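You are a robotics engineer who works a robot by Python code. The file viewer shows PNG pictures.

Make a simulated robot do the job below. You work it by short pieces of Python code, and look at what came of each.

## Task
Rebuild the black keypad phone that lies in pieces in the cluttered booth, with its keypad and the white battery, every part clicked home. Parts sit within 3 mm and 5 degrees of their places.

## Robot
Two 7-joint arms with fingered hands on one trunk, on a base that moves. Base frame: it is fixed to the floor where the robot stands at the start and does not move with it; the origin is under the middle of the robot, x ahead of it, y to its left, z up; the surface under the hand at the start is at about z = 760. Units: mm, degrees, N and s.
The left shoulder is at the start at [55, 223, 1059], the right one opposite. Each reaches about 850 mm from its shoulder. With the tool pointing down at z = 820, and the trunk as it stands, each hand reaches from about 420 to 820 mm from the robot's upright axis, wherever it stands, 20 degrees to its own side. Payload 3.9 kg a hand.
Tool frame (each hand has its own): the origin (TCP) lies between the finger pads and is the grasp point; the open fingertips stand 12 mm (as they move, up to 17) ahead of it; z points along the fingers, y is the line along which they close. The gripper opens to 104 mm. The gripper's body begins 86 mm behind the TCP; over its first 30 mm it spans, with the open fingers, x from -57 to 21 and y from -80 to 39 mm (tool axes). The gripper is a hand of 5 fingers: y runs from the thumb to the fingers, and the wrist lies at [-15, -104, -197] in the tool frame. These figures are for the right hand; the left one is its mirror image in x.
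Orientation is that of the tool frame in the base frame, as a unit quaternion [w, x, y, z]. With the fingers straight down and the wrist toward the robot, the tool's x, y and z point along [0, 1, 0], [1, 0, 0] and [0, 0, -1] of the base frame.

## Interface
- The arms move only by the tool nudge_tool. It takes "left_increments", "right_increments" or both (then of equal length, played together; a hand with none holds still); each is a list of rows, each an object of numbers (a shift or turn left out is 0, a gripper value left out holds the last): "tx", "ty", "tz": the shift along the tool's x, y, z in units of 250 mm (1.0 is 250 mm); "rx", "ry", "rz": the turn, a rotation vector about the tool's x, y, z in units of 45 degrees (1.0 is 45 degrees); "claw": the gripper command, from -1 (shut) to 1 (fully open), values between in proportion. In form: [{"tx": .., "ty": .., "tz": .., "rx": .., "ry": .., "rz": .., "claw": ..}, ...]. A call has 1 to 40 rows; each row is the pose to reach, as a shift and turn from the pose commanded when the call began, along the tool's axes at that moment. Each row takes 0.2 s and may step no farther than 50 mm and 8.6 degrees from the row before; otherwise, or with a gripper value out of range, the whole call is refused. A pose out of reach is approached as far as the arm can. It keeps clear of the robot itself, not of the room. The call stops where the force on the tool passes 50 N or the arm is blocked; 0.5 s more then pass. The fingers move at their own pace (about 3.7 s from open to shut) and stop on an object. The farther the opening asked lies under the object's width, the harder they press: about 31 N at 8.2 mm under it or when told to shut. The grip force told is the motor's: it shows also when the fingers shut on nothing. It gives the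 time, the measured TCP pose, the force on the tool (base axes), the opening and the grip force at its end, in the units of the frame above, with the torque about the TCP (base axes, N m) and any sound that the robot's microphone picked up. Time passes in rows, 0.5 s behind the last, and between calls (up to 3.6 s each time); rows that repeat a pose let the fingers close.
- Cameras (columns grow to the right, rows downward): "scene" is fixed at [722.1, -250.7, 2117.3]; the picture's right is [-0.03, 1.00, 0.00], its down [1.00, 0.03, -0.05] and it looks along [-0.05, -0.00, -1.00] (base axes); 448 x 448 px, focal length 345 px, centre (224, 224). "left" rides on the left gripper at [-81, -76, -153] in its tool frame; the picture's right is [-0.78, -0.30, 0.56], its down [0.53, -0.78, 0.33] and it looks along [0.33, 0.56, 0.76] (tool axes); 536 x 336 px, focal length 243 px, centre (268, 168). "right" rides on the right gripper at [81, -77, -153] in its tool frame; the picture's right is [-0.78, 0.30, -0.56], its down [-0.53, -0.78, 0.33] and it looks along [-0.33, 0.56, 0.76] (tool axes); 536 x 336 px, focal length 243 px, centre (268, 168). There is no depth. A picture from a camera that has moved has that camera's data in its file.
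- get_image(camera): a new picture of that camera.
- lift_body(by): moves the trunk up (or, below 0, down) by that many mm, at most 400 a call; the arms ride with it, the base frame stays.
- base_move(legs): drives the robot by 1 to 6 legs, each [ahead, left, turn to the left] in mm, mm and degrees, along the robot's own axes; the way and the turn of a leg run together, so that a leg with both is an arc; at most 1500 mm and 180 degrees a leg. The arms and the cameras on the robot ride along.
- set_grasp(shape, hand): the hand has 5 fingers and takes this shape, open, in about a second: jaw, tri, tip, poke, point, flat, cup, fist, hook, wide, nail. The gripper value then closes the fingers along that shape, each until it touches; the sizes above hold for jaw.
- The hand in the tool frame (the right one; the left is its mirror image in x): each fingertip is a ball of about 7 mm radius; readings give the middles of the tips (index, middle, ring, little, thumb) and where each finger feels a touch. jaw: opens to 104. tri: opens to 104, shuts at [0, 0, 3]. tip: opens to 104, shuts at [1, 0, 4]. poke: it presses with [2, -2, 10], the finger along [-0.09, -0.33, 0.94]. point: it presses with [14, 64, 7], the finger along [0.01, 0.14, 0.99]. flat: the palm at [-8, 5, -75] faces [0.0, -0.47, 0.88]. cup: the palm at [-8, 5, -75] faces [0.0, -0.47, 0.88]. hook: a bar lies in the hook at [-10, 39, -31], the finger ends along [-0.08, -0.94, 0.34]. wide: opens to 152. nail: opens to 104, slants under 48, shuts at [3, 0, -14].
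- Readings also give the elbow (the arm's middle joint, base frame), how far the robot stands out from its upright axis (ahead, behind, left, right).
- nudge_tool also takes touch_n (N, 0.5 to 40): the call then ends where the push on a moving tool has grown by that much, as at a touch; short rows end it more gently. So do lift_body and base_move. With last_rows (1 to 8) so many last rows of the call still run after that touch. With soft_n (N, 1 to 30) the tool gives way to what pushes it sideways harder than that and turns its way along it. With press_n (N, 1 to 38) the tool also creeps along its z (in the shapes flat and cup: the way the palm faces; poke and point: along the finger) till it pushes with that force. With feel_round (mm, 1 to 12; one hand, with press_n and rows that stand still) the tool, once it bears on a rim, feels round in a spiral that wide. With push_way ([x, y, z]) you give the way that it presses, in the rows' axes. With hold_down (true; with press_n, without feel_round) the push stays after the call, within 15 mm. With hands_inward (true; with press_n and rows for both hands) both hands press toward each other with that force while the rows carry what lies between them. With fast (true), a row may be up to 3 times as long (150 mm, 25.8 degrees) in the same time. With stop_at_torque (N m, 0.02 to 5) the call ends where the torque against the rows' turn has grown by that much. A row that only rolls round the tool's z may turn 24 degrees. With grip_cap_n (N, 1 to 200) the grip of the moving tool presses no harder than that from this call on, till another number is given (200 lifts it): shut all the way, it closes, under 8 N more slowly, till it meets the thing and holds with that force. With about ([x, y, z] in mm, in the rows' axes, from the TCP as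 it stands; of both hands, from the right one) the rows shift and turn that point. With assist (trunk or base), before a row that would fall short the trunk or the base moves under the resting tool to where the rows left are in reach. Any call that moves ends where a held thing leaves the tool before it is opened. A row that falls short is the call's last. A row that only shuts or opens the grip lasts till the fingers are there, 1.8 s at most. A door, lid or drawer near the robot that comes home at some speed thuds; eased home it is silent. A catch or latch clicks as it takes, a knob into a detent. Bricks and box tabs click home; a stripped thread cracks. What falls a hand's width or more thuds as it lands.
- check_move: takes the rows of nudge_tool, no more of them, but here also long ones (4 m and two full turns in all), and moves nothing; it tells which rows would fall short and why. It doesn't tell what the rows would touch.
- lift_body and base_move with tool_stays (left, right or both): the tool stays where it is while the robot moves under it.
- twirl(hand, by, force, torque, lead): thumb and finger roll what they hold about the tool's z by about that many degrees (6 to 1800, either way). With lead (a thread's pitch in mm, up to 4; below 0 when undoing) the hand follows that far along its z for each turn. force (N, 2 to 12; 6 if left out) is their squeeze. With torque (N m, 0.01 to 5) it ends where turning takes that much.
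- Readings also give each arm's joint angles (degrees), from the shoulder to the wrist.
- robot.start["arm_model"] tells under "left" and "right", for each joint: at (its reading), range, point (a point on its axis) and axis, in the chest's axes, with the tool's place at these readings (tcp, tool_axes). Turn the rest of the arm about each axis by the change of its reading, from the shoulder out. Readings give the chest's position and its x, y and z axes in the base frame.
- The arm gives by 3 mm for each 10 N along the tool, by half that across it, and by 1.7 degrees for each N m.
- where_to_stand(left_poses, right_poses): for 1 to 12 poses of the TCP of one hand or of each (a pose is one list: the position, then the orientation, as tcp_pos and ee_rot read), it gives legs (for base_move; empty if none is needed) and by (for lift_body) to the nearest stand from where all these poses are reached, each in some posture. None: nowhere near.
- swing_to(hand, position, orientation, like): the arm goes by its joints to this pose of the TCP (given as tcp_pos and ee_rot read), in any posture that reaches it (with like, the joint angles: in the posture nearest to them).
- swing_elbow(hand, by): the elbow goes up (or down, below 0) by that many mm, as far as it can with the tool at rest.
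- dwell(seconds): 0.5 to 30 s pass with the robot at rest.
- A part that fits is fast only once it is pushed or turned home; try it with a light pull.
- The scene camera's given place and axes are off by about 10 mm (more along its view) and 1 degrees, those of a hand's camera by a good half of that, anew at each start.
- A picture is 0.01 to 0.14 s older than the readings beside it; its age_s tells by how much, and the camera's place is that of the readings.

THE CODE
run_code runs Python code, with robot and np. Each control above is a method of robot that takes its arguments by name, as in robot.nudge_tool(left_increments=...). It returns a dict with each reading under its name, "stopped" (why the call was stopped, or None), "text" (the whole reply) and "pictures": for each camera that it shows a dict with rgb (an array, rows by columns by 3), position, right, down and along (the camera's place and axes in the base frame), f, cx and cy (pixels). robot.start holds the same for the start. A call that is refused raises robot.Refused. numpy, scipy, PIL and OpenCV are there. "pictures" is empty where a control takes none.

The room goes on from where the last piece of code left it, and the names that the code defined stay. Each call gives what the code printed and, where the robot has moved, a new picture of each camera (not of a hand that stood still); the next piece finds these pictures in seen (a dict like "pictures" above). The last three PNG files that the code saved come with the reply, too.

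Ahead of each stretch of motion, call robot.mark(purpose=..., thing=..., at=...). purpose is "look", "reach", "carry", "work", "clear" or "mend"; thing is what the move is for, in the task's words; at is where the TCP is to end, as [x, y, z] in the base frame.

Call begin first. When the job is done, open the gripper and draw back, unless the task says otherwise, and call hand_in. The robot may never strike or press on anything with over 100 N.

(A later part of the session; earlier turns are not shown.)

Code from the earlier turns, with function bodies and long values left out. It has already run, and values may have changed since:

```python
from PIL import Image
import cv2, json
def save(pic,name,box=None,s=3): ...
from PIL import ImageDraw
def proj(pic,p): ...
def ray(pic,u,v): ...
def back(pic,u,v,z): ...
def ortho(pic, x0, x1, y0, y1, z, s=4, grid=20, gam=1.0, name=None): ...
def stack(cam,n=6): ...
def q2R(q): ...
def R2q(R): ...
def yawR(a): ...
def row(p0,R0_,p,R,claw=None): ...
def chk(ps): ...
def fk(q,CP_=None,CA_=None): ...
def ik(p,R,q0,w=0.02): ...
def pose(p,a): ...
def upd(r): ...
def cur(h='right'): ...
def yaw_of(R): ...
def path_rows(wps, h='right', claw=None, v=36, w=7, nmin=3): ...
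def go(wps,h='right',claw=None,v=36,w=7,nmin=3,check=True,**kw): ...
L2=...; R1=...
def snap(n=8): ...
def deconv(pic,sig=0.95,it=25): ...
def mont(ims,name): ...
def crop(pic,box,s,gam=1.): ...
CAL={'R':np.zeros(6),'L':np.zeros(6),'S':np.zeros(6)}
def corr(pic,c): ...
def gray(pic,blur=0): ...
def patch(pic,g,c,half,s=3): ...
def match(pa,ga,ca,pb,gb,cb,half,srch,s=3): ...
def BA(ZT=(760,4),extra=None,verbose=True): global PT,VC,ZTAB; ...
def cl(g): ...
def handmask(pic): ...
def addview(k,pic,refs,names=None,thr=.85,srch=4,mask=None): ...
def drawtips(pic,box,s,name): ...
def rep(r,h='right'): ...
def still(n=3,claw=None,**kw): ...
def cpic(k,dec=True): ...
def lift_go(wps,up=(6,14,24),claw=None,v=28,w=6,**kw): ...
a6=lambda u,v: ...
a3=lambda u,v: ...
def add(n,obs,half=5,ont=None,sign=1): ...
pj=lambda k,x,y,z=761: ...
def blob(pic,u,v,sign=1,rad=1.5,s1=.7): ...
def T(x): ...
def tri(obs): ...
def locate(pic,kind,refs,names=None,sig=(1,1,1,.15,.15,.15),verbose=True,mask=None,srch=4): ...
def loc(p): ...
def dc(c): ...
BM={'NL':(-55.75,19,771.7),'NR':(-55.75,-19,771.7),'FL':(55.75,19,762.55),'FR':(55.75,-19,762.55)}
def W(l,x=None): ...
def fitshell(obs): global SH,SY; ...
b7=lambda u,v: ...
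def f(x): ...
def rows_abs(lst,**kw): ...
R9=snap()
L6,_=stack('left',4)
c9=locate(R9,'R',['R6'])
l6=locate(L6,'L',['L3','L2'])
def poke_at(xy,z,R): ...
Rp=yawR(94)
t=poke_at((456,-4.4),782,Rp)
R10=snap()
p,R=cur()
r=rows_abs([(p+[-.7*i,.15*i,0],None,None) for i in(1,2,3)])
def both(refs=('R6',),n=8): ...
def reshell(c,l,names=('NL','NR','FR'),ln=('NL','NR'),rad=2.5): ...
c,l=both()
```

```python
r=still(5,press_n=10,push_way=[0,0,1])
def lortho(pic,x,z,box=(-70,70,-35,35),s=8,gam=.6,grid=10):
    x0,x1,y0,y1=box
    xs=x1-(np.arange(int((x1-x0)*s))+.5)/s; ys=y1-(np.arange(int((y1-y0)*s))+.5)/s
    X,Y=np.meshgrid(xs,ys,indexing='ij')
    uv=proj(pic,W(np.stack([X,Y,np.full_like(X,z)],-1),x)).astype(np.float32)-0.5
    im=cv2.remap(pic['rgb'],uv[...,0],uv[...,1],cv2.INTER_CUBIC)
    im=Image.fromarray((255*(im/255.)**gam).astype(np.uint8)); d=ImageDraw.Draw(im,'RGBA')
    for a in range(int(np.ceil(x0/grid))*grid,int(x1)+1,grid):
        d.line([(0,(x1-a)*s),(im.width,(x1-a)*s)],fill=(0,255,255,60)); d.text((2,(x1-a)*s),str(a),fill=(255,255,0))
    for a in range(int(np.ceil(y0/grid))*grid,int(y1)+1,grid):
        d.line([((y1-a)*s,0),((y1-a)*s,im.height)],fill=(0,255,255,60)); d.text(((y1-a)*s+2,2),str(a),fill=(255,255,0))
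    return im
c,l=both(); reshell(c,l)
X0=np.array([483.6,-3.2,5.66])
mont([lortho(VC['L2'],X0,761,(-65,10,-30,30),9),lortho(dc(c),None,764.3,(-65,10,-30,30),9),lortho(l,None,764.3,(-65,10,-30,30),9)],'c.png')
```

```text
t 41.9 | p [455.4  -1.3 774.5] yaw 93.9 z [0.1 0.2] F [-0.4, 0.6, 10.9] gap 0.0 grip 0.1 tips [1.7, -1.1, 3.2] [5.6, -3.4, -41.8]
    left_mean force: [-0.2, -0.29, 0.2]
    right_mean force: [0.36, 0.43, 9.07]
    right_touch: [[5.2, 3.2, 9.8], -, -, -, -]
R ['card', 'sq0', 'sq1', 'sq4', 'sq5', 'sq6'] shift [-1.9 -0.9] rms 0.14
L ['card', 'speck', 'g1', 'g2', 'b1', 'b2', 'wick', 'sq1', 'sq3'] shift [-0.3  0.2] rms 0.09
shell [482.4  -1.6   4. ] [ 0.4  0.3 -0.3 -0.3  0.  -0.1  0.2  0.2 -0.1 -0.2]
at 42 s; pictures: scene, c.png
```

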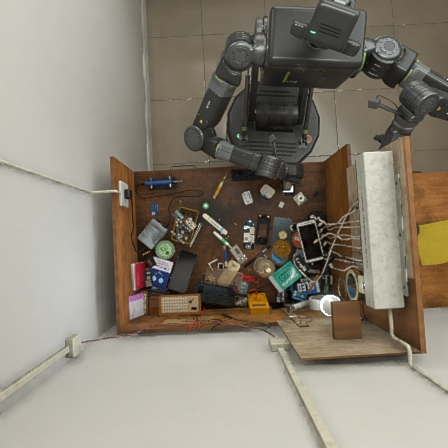

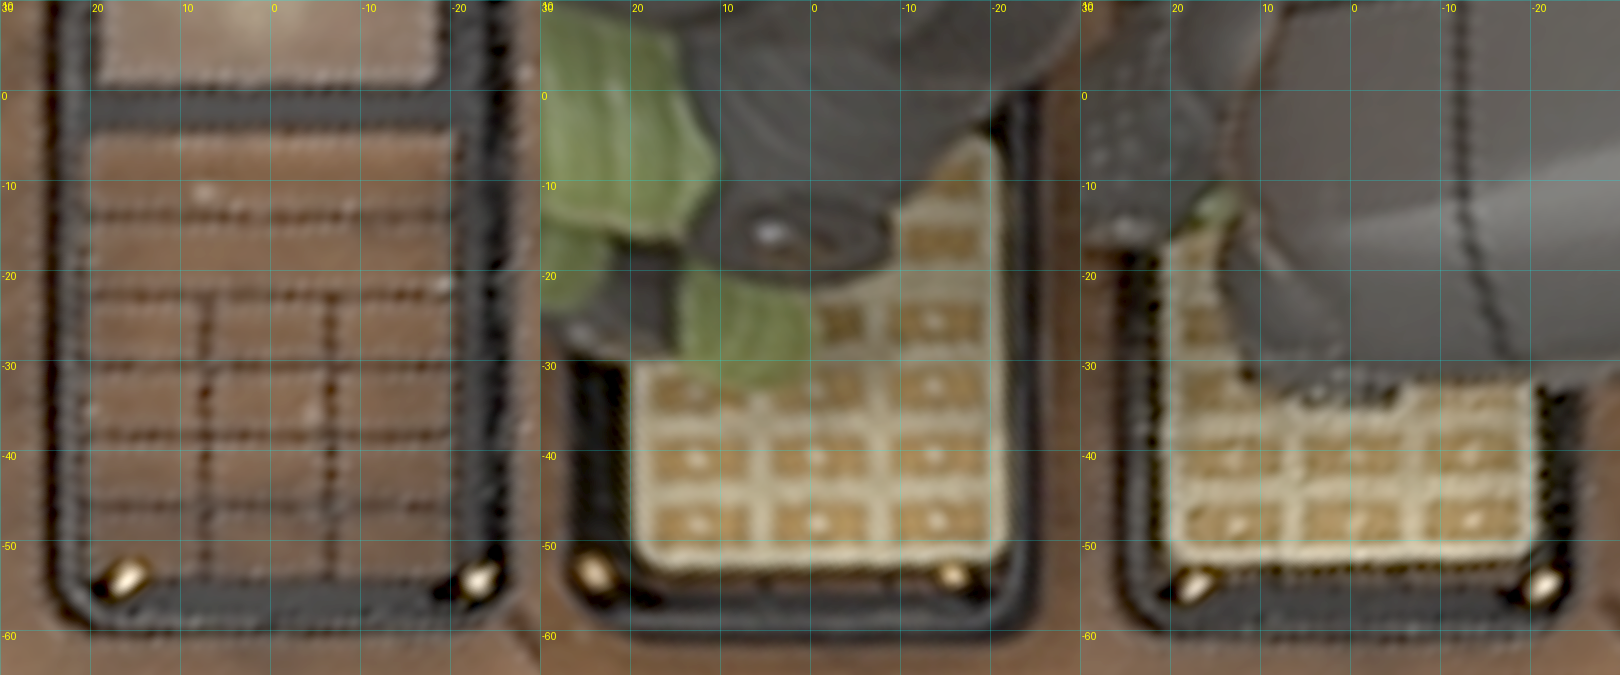

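```python
mont([ortho(cpic(k),610,780,-190,-50,764,5.5,grid=10,gam=.6) for k in ('L2','L1')],'a.png')
mont([ortho(cpic(k),610,780,-190,-50,764,5.5,grid=10,gam=.6) for k in ('R1','R0')],'b.png')
mont([crop(L2,(380,0,470,85),9,.6),crop(deconv(R1),(95,100,200,180),8,.6)],'c.png')
```

```text
at 42 s; pictures: a.png, b.png, c.png
```

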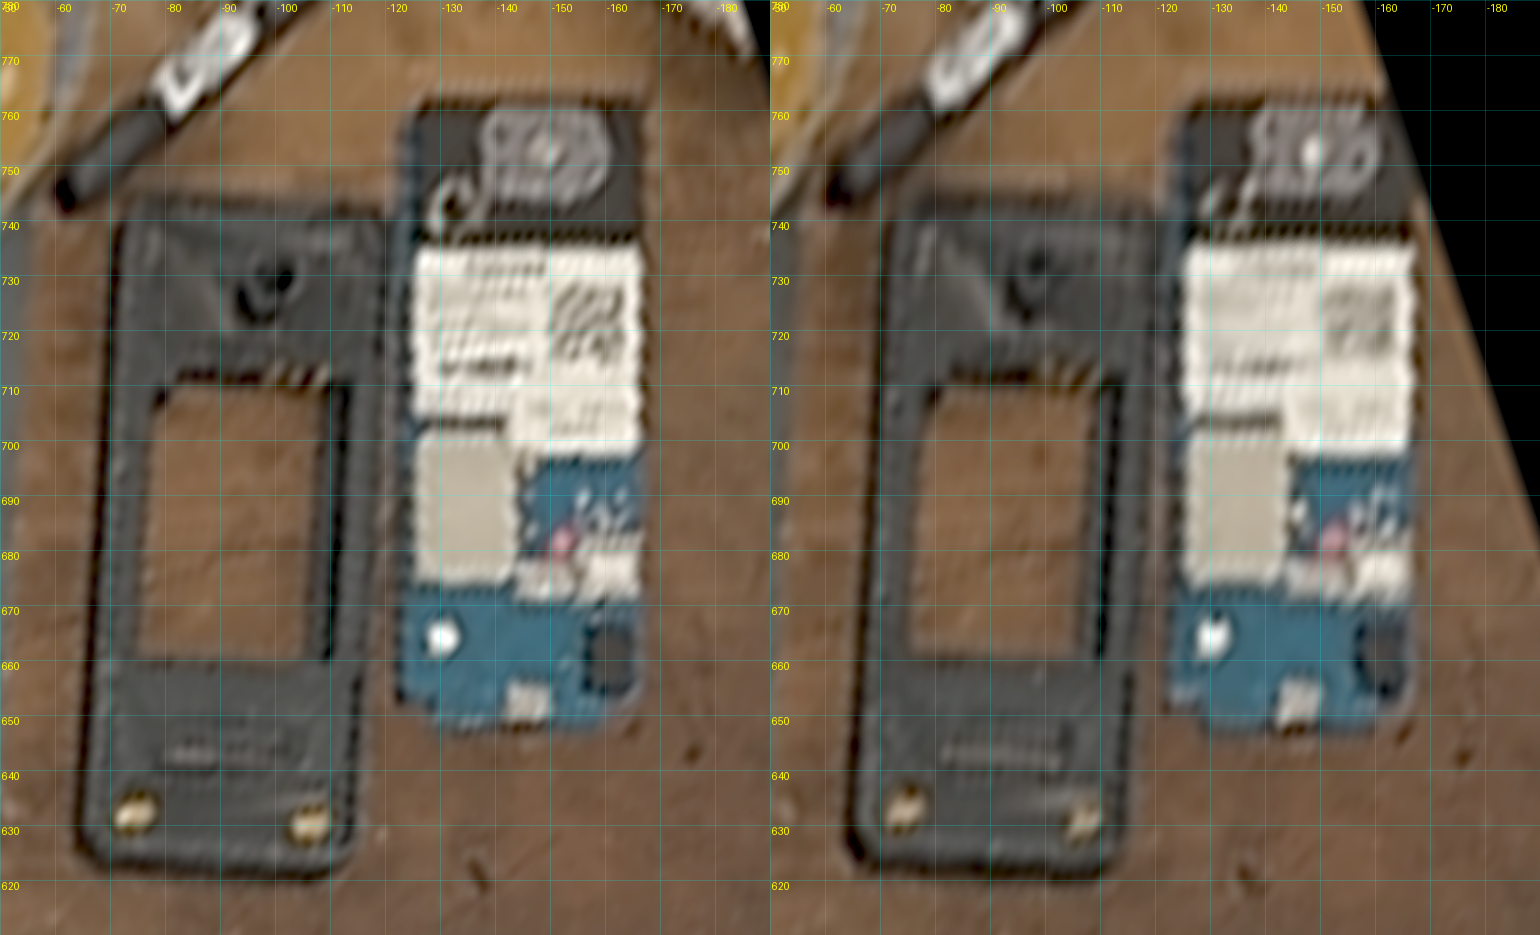

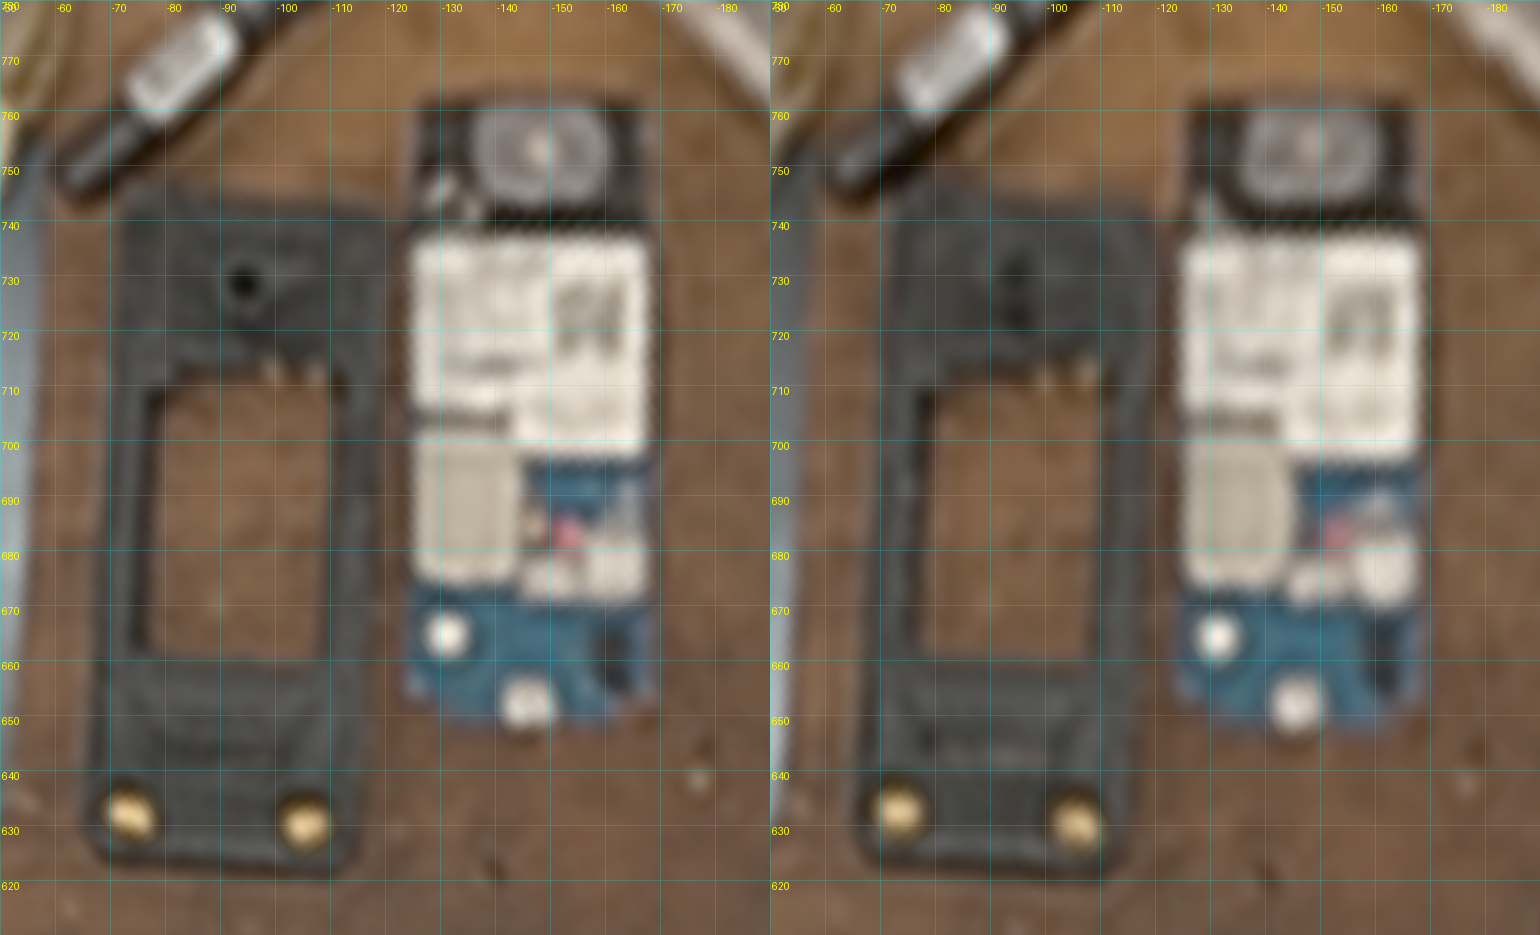

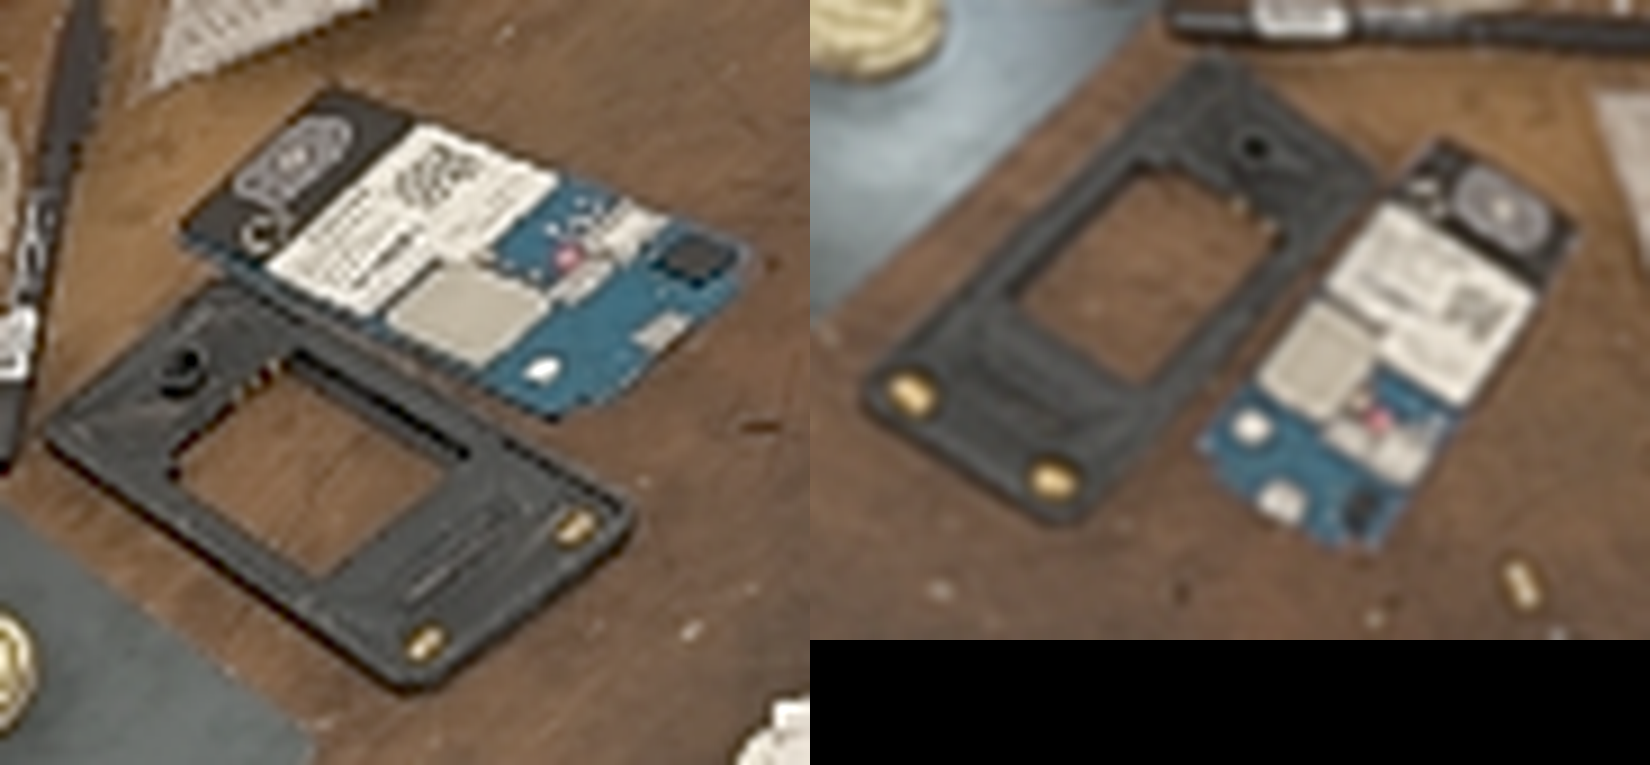

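```python
print('bottle',tri([(VC['R1'],(207,10)),(VC['S0'],(110+790/5,130+700/5))]),back(VC['R1'],172,100,760),'tan',back(VC['R1'],95+(1520-810)/8,100+585/8,760.5))
robot.mark(purpose='reach',thing='phone main board',at=[704,-157,774])
def poke_at(xy,z,R): return np.array([xy[0],xy[1],z])-R@[5,3.7,11.3]
p,R=cur(); Rp=yawR(90); t=poke_at((699,-153.5),778,Rp)
r=lift_go([((480,-20,818),yawR(93)),((640,-120,820),Rp),(t,Rp)],v=34)
r=go([(poke_at((699,-153.5),759,Rp),Rp)],v=5,touch_n=2)
R11=snap(); drawtips(R11,(150,90,400,320),5,'a.png')
```

```text
bottle [822.8 -91.9 967.3] [ 797.6 -102.7  760. ] tan [ 665.6 -201.4  760.5]
t 45.8 | p [ 705.5 -156.2  785.4] yaw 90.1 z [ 0.  -0.7] F [0.3, 0.6, 0.5] gap 0.0 grip 0.0 tips [2.0, 0.1, 2.7] [5.6, -3.4, -41.8]
t 47.6 | p [ 704.3 -157.9  775.4] yaw 90.1 z [ 0.  -0.1] F [0.5, 0.3, 1.9] gap 0.0 grip 0.0 tips [3.1, -0.1, 3.2] [5.6, -3.4, -41.8]
    right_touch: [[6.9, 2.8, 11.0], -, -, -, -]
    stopped in row 6 (right hand): the force on the tool changed by as much as was asked; the commanded pose now lies on the row's line, as far along as the tool got
at 48 s; pictures: scene, right, a.png
```

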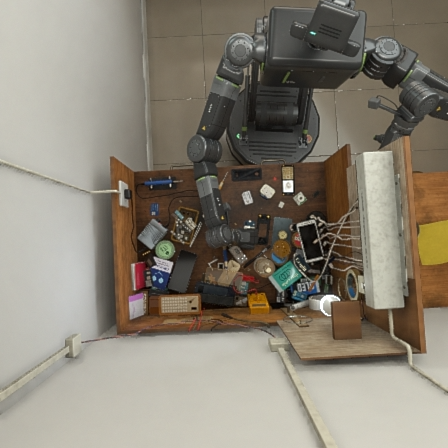

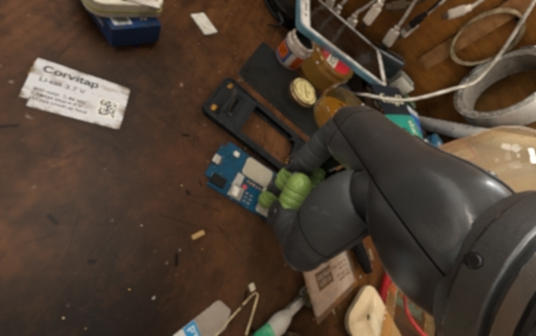

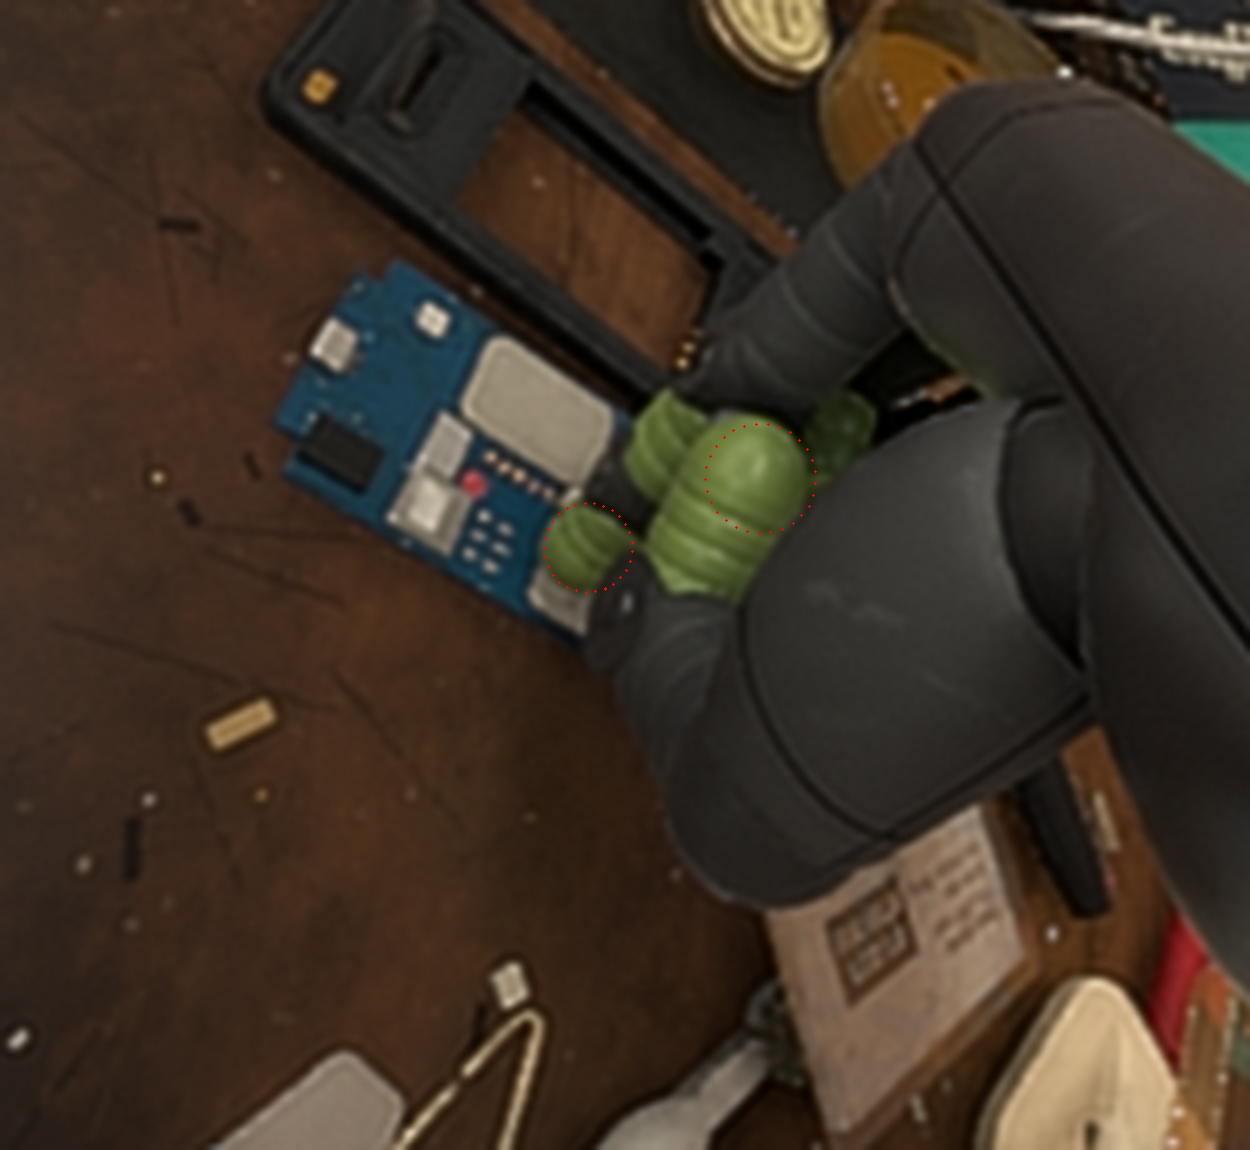

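```python
robot.mark(purpose='work',thing='phone main board',at=[689,-179,775])
p,R=cur()
r=go([(p+[-15,-21.5,0],R)],v=6,press_n=3,push_way=[0,0,1])
R12=snap(); drawtips(R12,(150,90,400,320),5,'a.png')
ortho(corr(deconv(R12),CAL['R']),610,780,-240,-50,764,5.5,grid=10,gam=.6,name='b.png')
crop(deconv(R11),(10,45,140,140),9).save('c.png')
```

```text
t 49.6 | p [ 688.7 -179.6  773.3] yaw 90.1 z [0. 0.] F [1.1, 0.6, 1.8] gap 0.0 grip 0.0 tips [2.4, -0.3, 2.6] [5.6, -3.4, -41.8]
    right_touch: [[5.3, 4.5, 10.2], -, -, -, -]
at 50 s; pictures: scene, right, a.png, b.png, c.png
```

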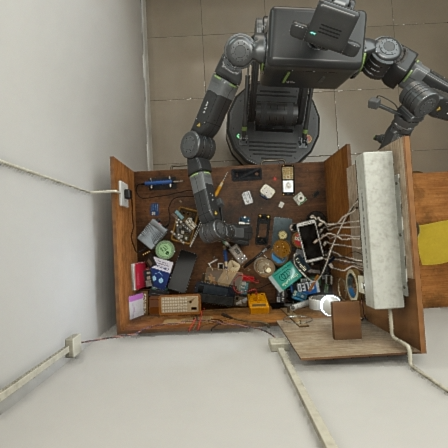

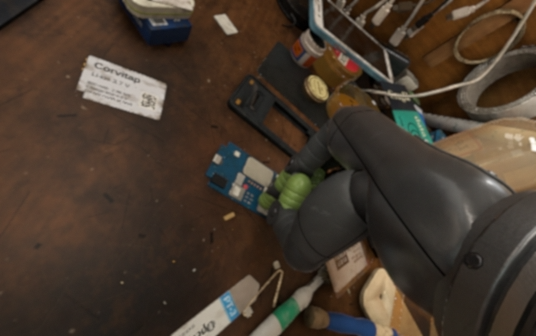

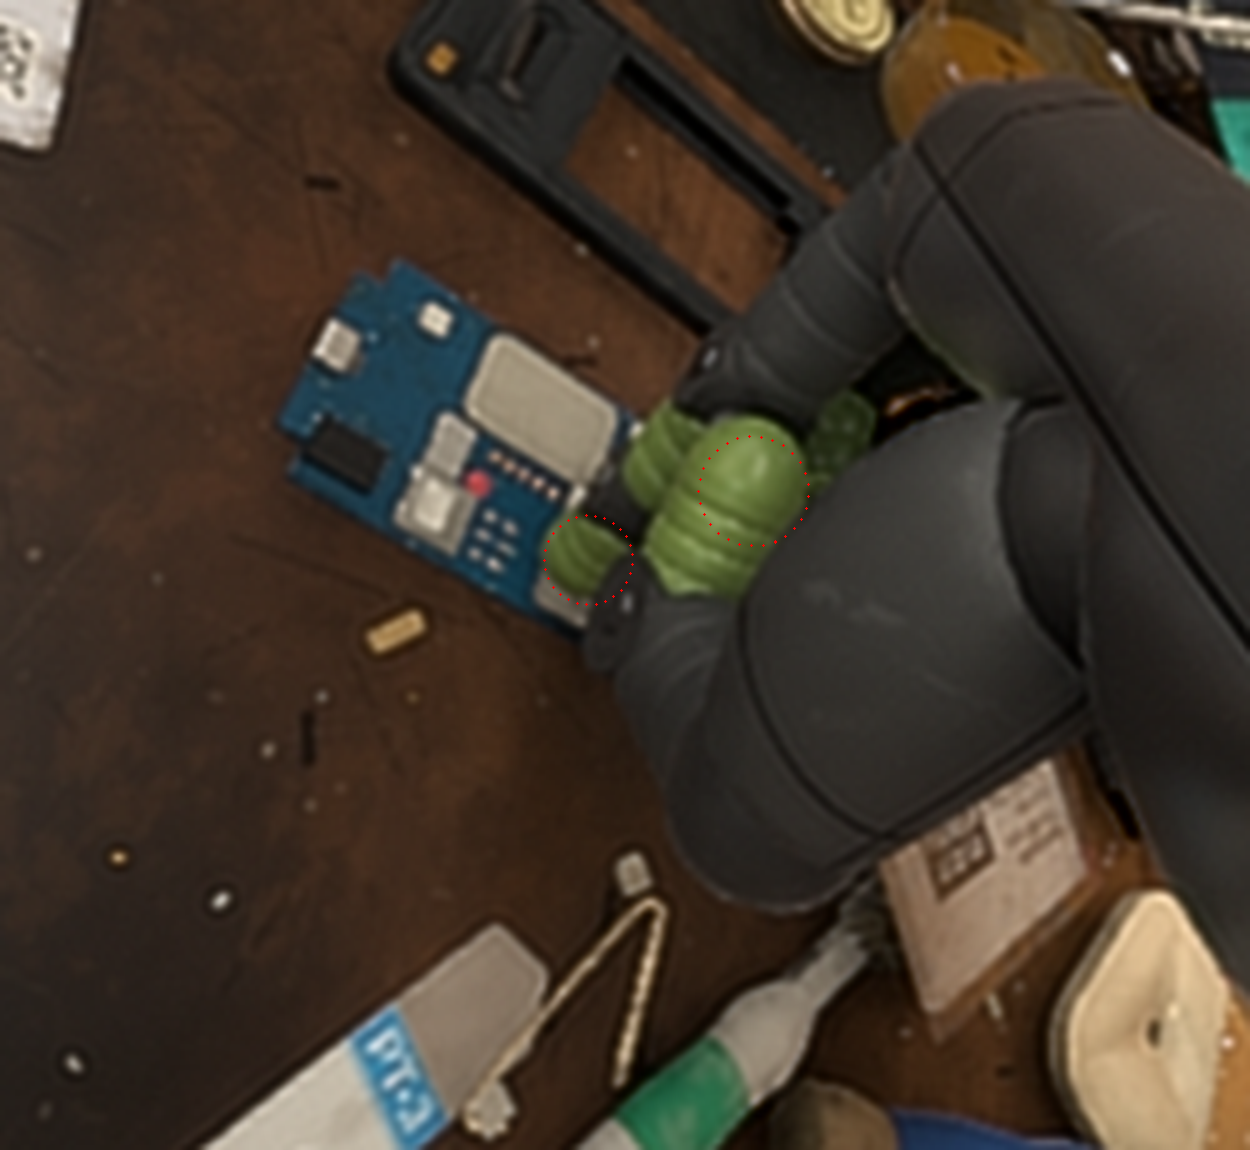

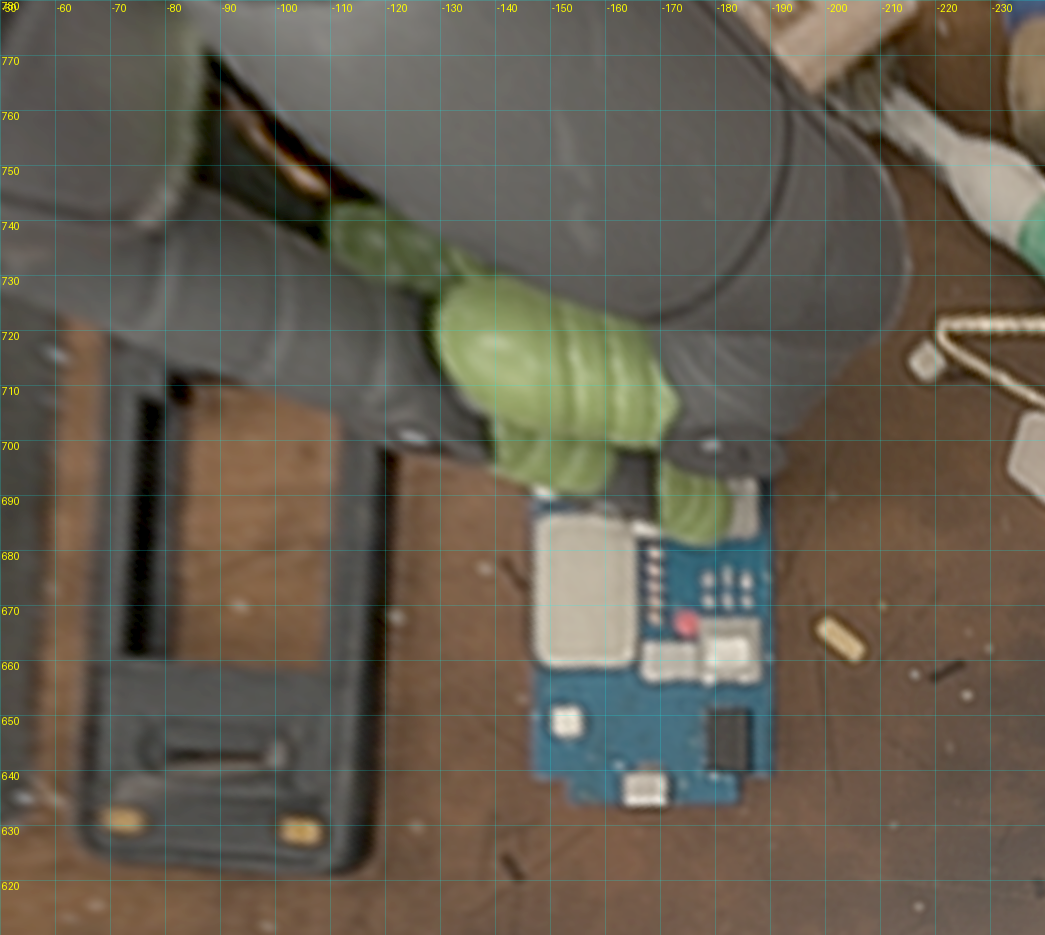

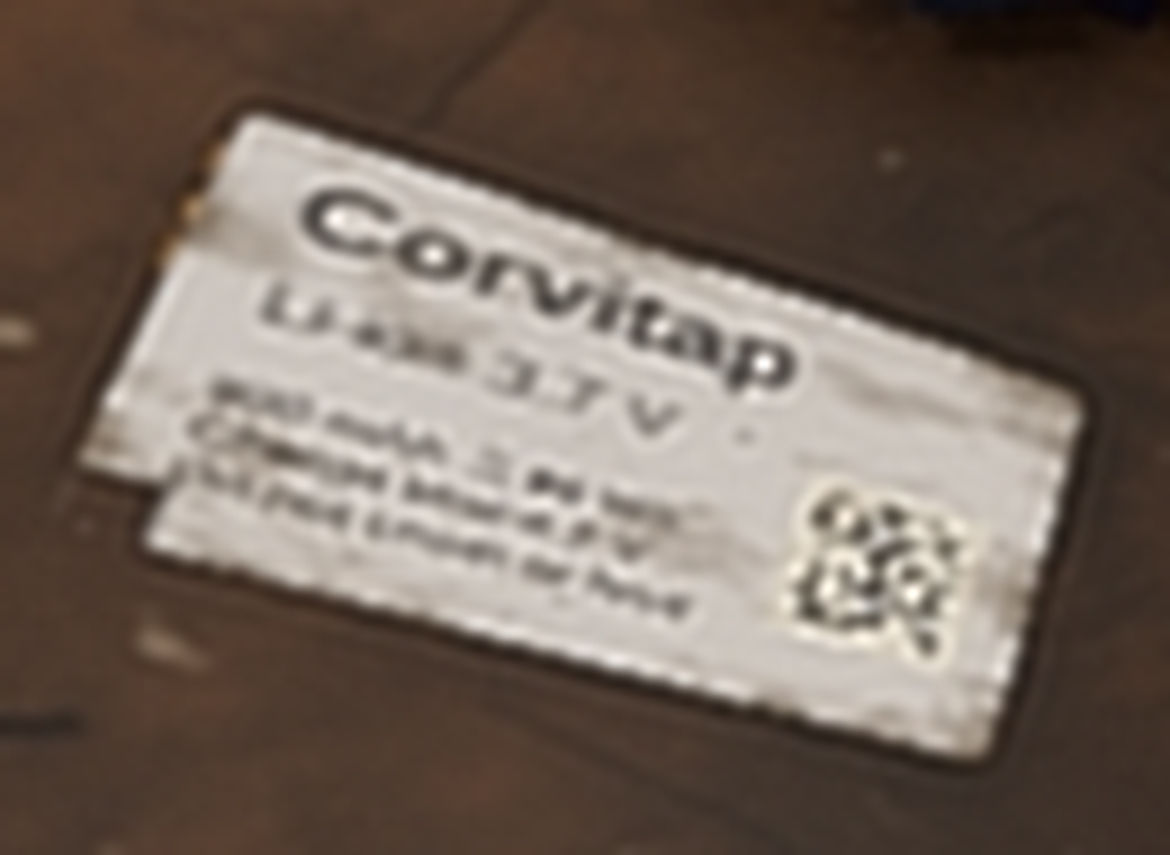

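```python
robot.mark(purpose='reach',thing='phone main board',at=[691,-167.5,755])
p,R=cur(); Rg=yawR(89.7)
r=go([(p+[0,0,8],R),((690.5,-167.3,792),Rg)],v=14)
r=upd(robot.set_grasp(shape='nail',hand='right')); rep(r)
R13=snap()
r=go([((690.5,-167.3,770),Rg)],claw=cl(50),nmin=9)
R14=snap(); drawtips(R14,(150,90,400,320),5,'a.png')
mont([ortho(corr(deconv(a),CAL['R']),610,780,-230,-100,764,5.5,grid=10,gam=.6) for a in(R13,R14)],'b.png')
```

```text
t 50.9 | p [ 689.2 -166.4  791.1] yaw 89.4 z [-0.1 -0.2] F [-0.1, 0.7, 0.1] gap 0.0 grip 0.1 tips [2.4, -0.3, 2.6] [5.6, -3.4, -41.8]
t 51.8 | p [ 689.2 -166.8  790.9] yaw 89.4 z [-0.1 -0.2] F [-0.5, -0.1, -1.1] gap 94.5 grip 0.0 tips [0.0, 52.7, 4.7] [-0.3, -56.3, 1.6]
t 58.5 | p [ 692.  -167.   770.1] yaw 89.9 z [-0.1  0.5] F [-0.3, 0.9, 0.3] gap 49.9 grip 0.0 tips [1.3, 31.4, -13.3] [-0.7, -32.6, -12.5]
at 58 s; pictures: scene, right, a.png, b.png
```

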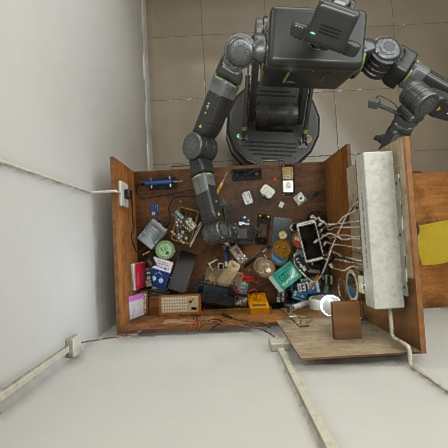

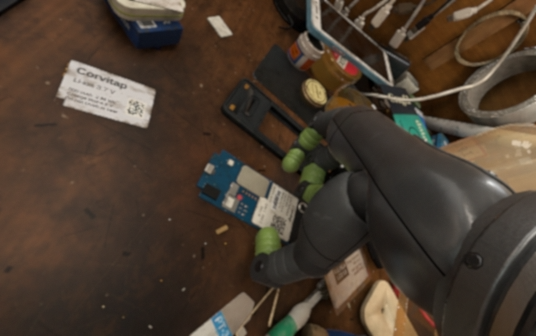

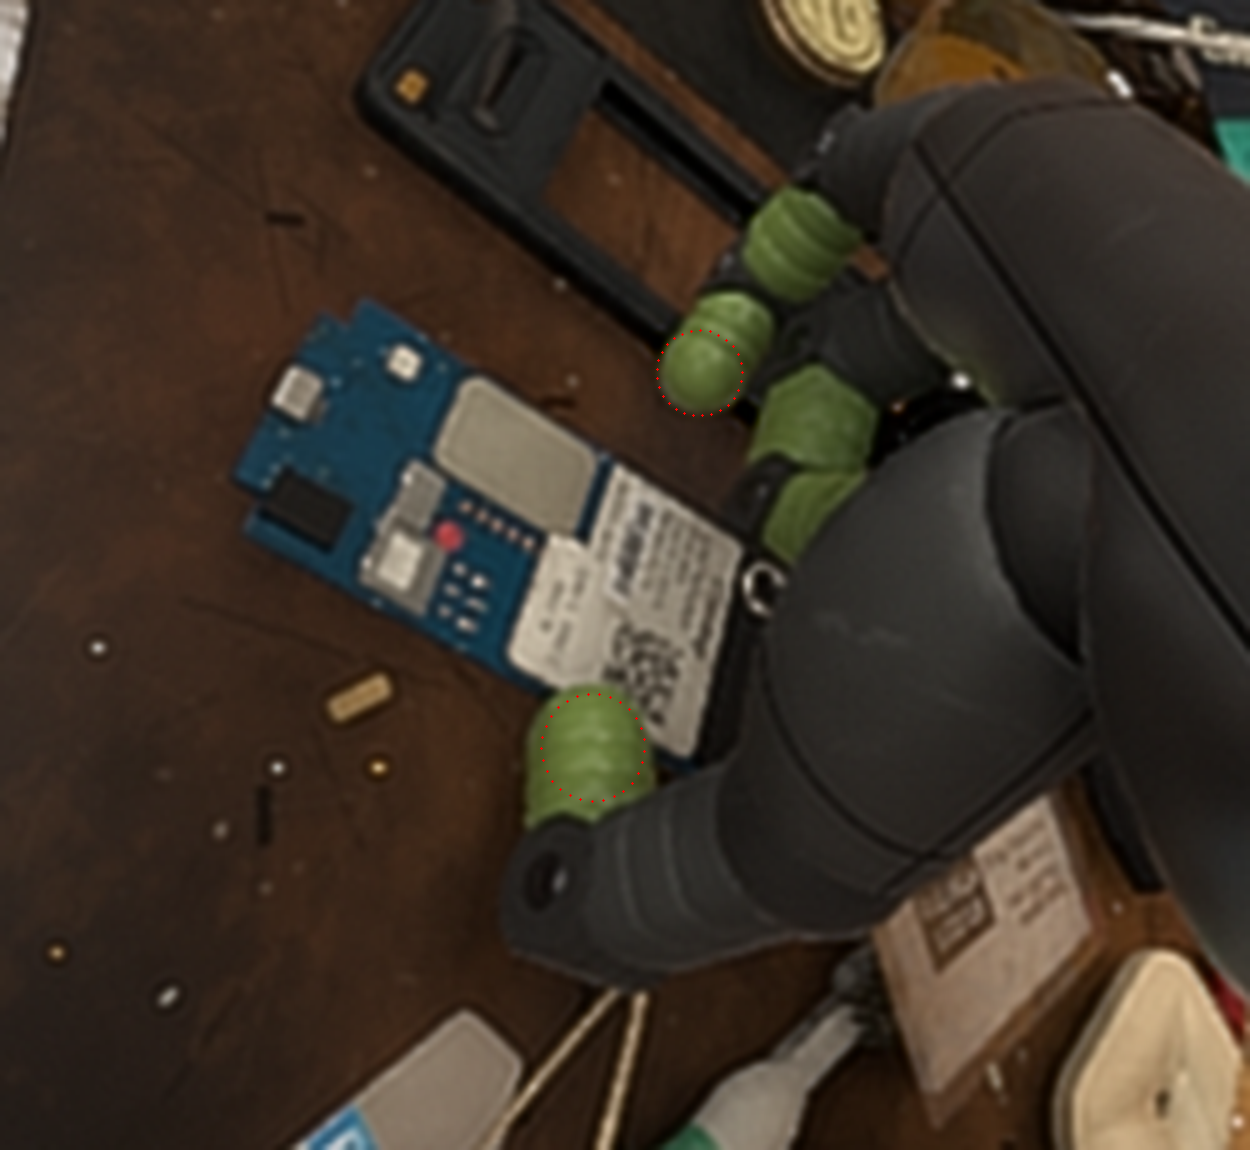

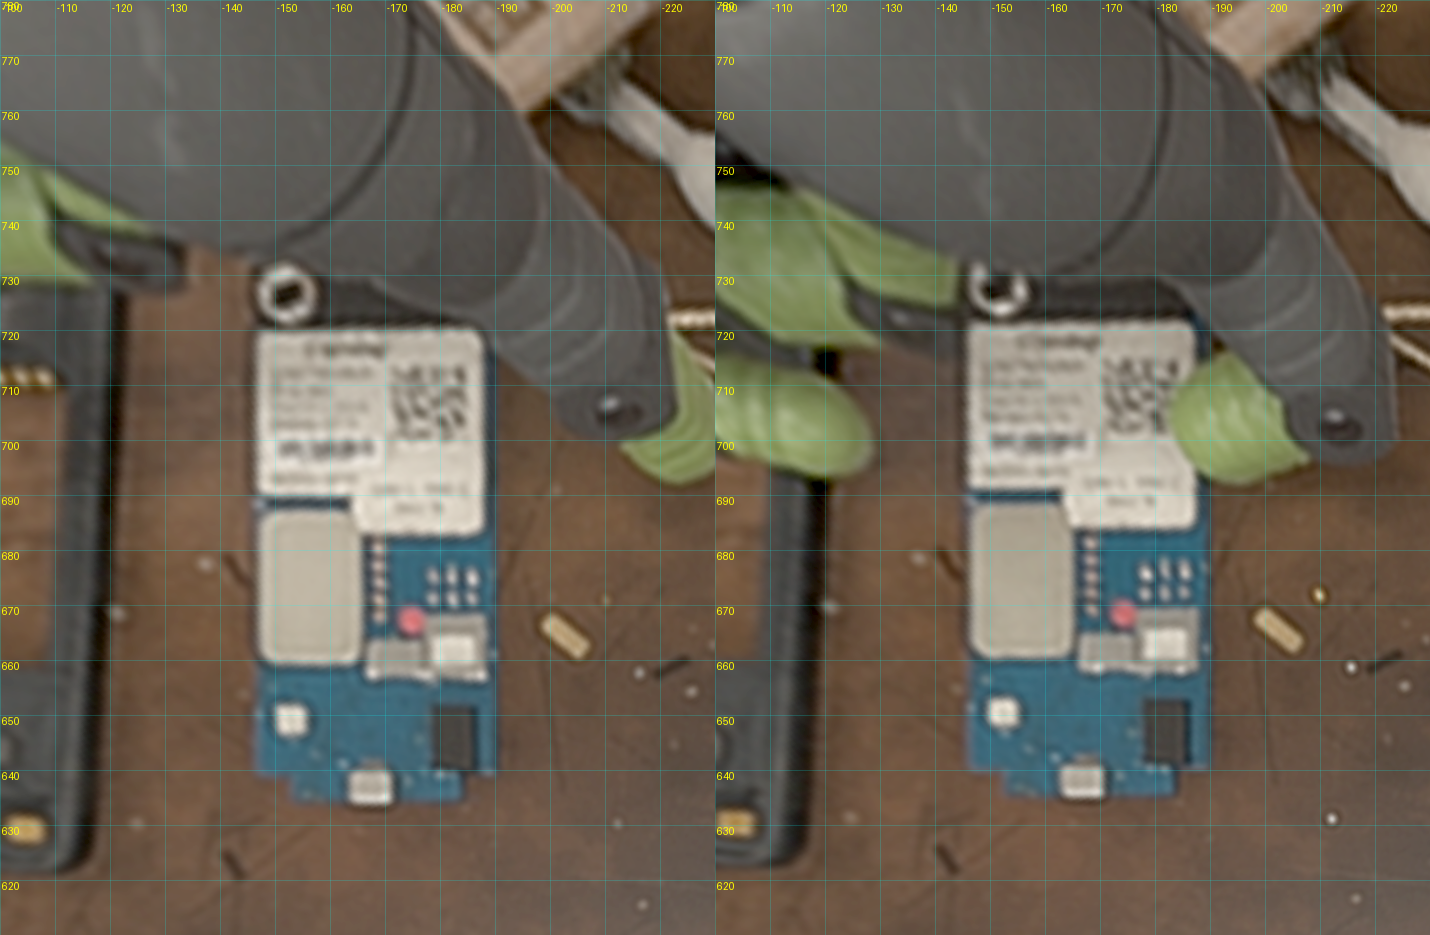

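```python
p,R=cur()
r=go([((p[0]-.3,p[1],751),Rg)],v=5,touch_n=2)
if cur()[0][2]<757:
    r=still(3,press_n=3)
    r=still(4,claw=-1,press_n=3,grip_cap_n=6)
R15=snap(); drawtips(R15,(150,90,400,320),5,'a.png')
```

```text
t 60.5 | p [ 692.1 -166.3  754.6] yaw 90.0 z [ 0.2 -0.1] F [-0.2, -0.3, 0.5] gap 50.0 grip 0.0 tips [1.3, 31.4, -13.3] [-0.7, -32.6, -12.5]
    right_touch: [-, -, -, -, [-2.4, -27.2, -5.0]]
    stopped in row 7 (right hand): the force on the tool changed by as much as was asked; the commanded pose now lies on the row's line, as far along as the tool got
t 61.6 | p [ 692.1 -166.3  754.5] yaw 90.0 z [ 0.3 -0.1] F [-0.1, 0.7, 3.9] gap 50.0 grip 0.0 tips [1.3, 31.4, -13.3] [0.9, -33.1, -12.7]
    left_mean force: [-0.27, -0.11, 0.05]
    right_mean force: [0.16, 0.48, 2.7]
    right_touch: [[3.4, 28.6, -5.3], -, -, -, -]
t 63.8 | p [ 692.3 -166.7  754.5] yaw 89.9 z [ 0.5 -0.1] F [-0.1, -0.8, 3.2] gap 39.4 grip 5.8 tips [2.7, 26.1, -13.8] [1.9, -27.9, -14.9]
    left_mean force: [-0.16, -0.19, 0.14]
    right_mean force: [0.15, -0.45, 2.54]
    right_touch: [[0.8, 21.3, -9.6], -, -, -, [-0.6, -21.7, -8.0]]
at 64 s; pictures: scene, right, a.png
```

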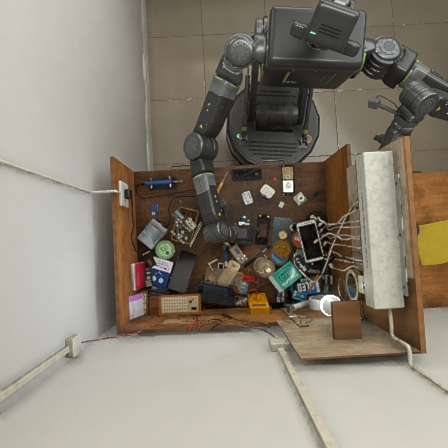

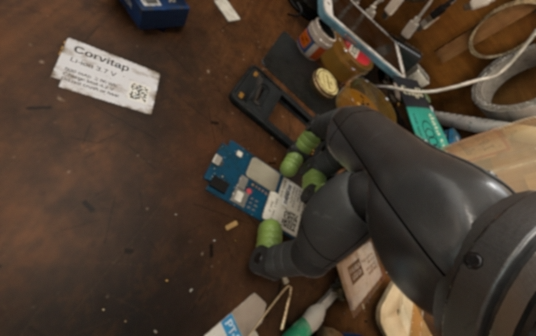

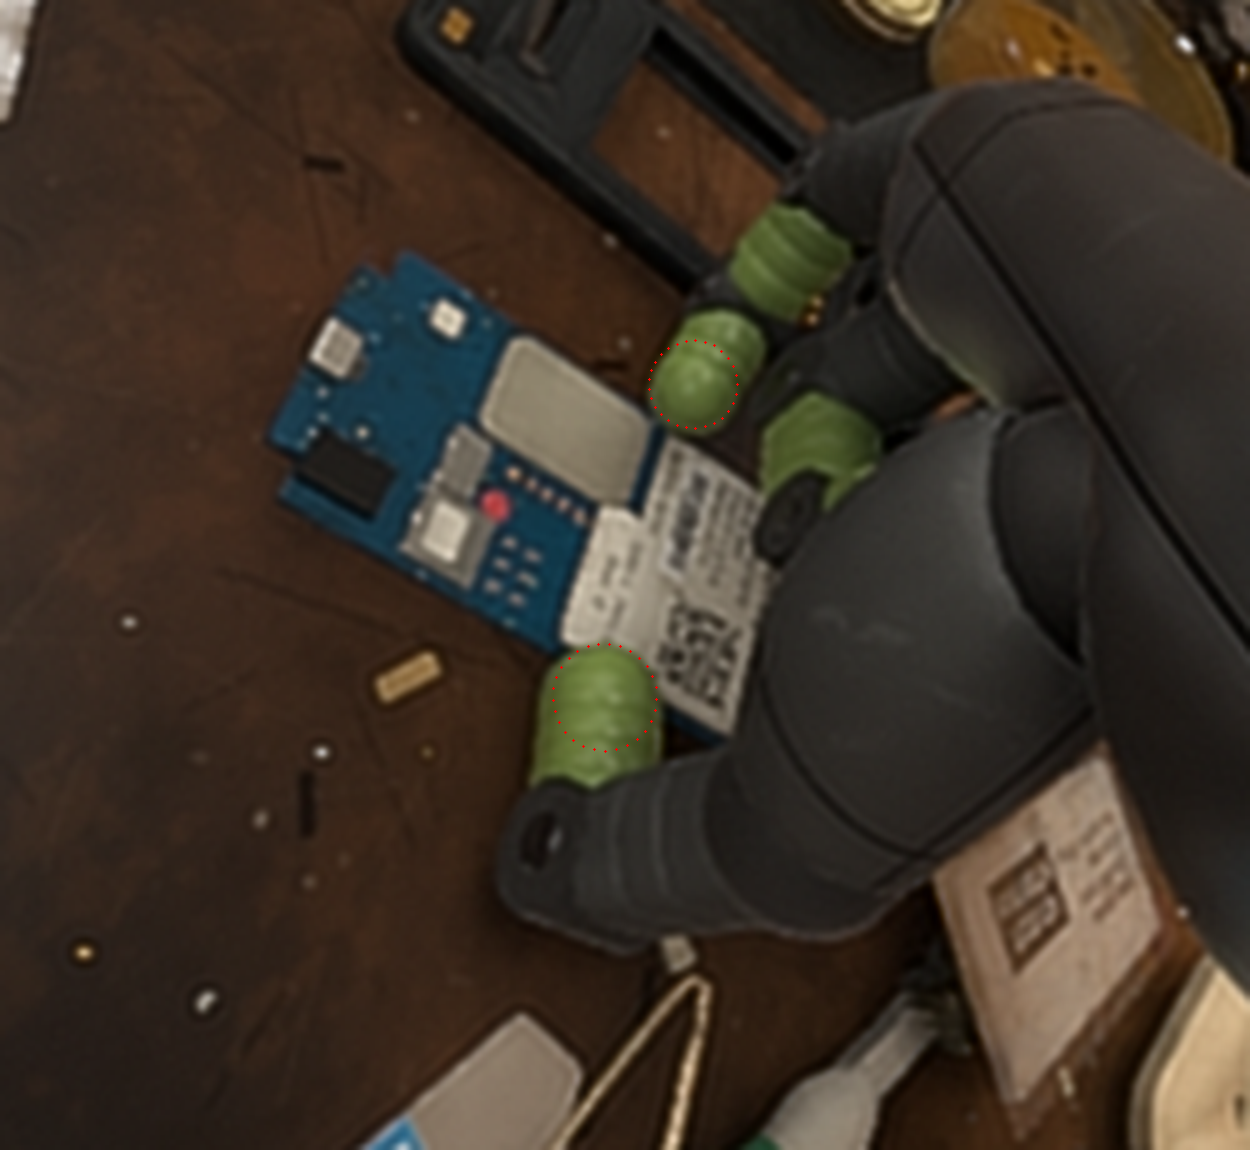

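```python
robot.mark(purpose='carry',thing='phone main board',at=[483,-1,764])
p,R=cur()
r=rows_abs([(p+[0,0,z],None,None) for z in(5,13,21,29)])
R16=snap(); drawtips(R16,(150,90,400,320),5,'a.png')
```

```text
t 65.0 | p [ 691.6 -168.6  781.4] yaw 90.0 z [ 0.3 -0.1] F [0.0, 0.2, -1.6] gap 38.8 grip 5.6 tips [1.8, 26.7, -13.3] [1.2, -28.1, -14.8]
    right_touch: [[-0.7, 22.7, -7.6], -, -, -, [-1.9, -22.2, -6.7]]
at 65 s; pictures: scene, right, a.png
```

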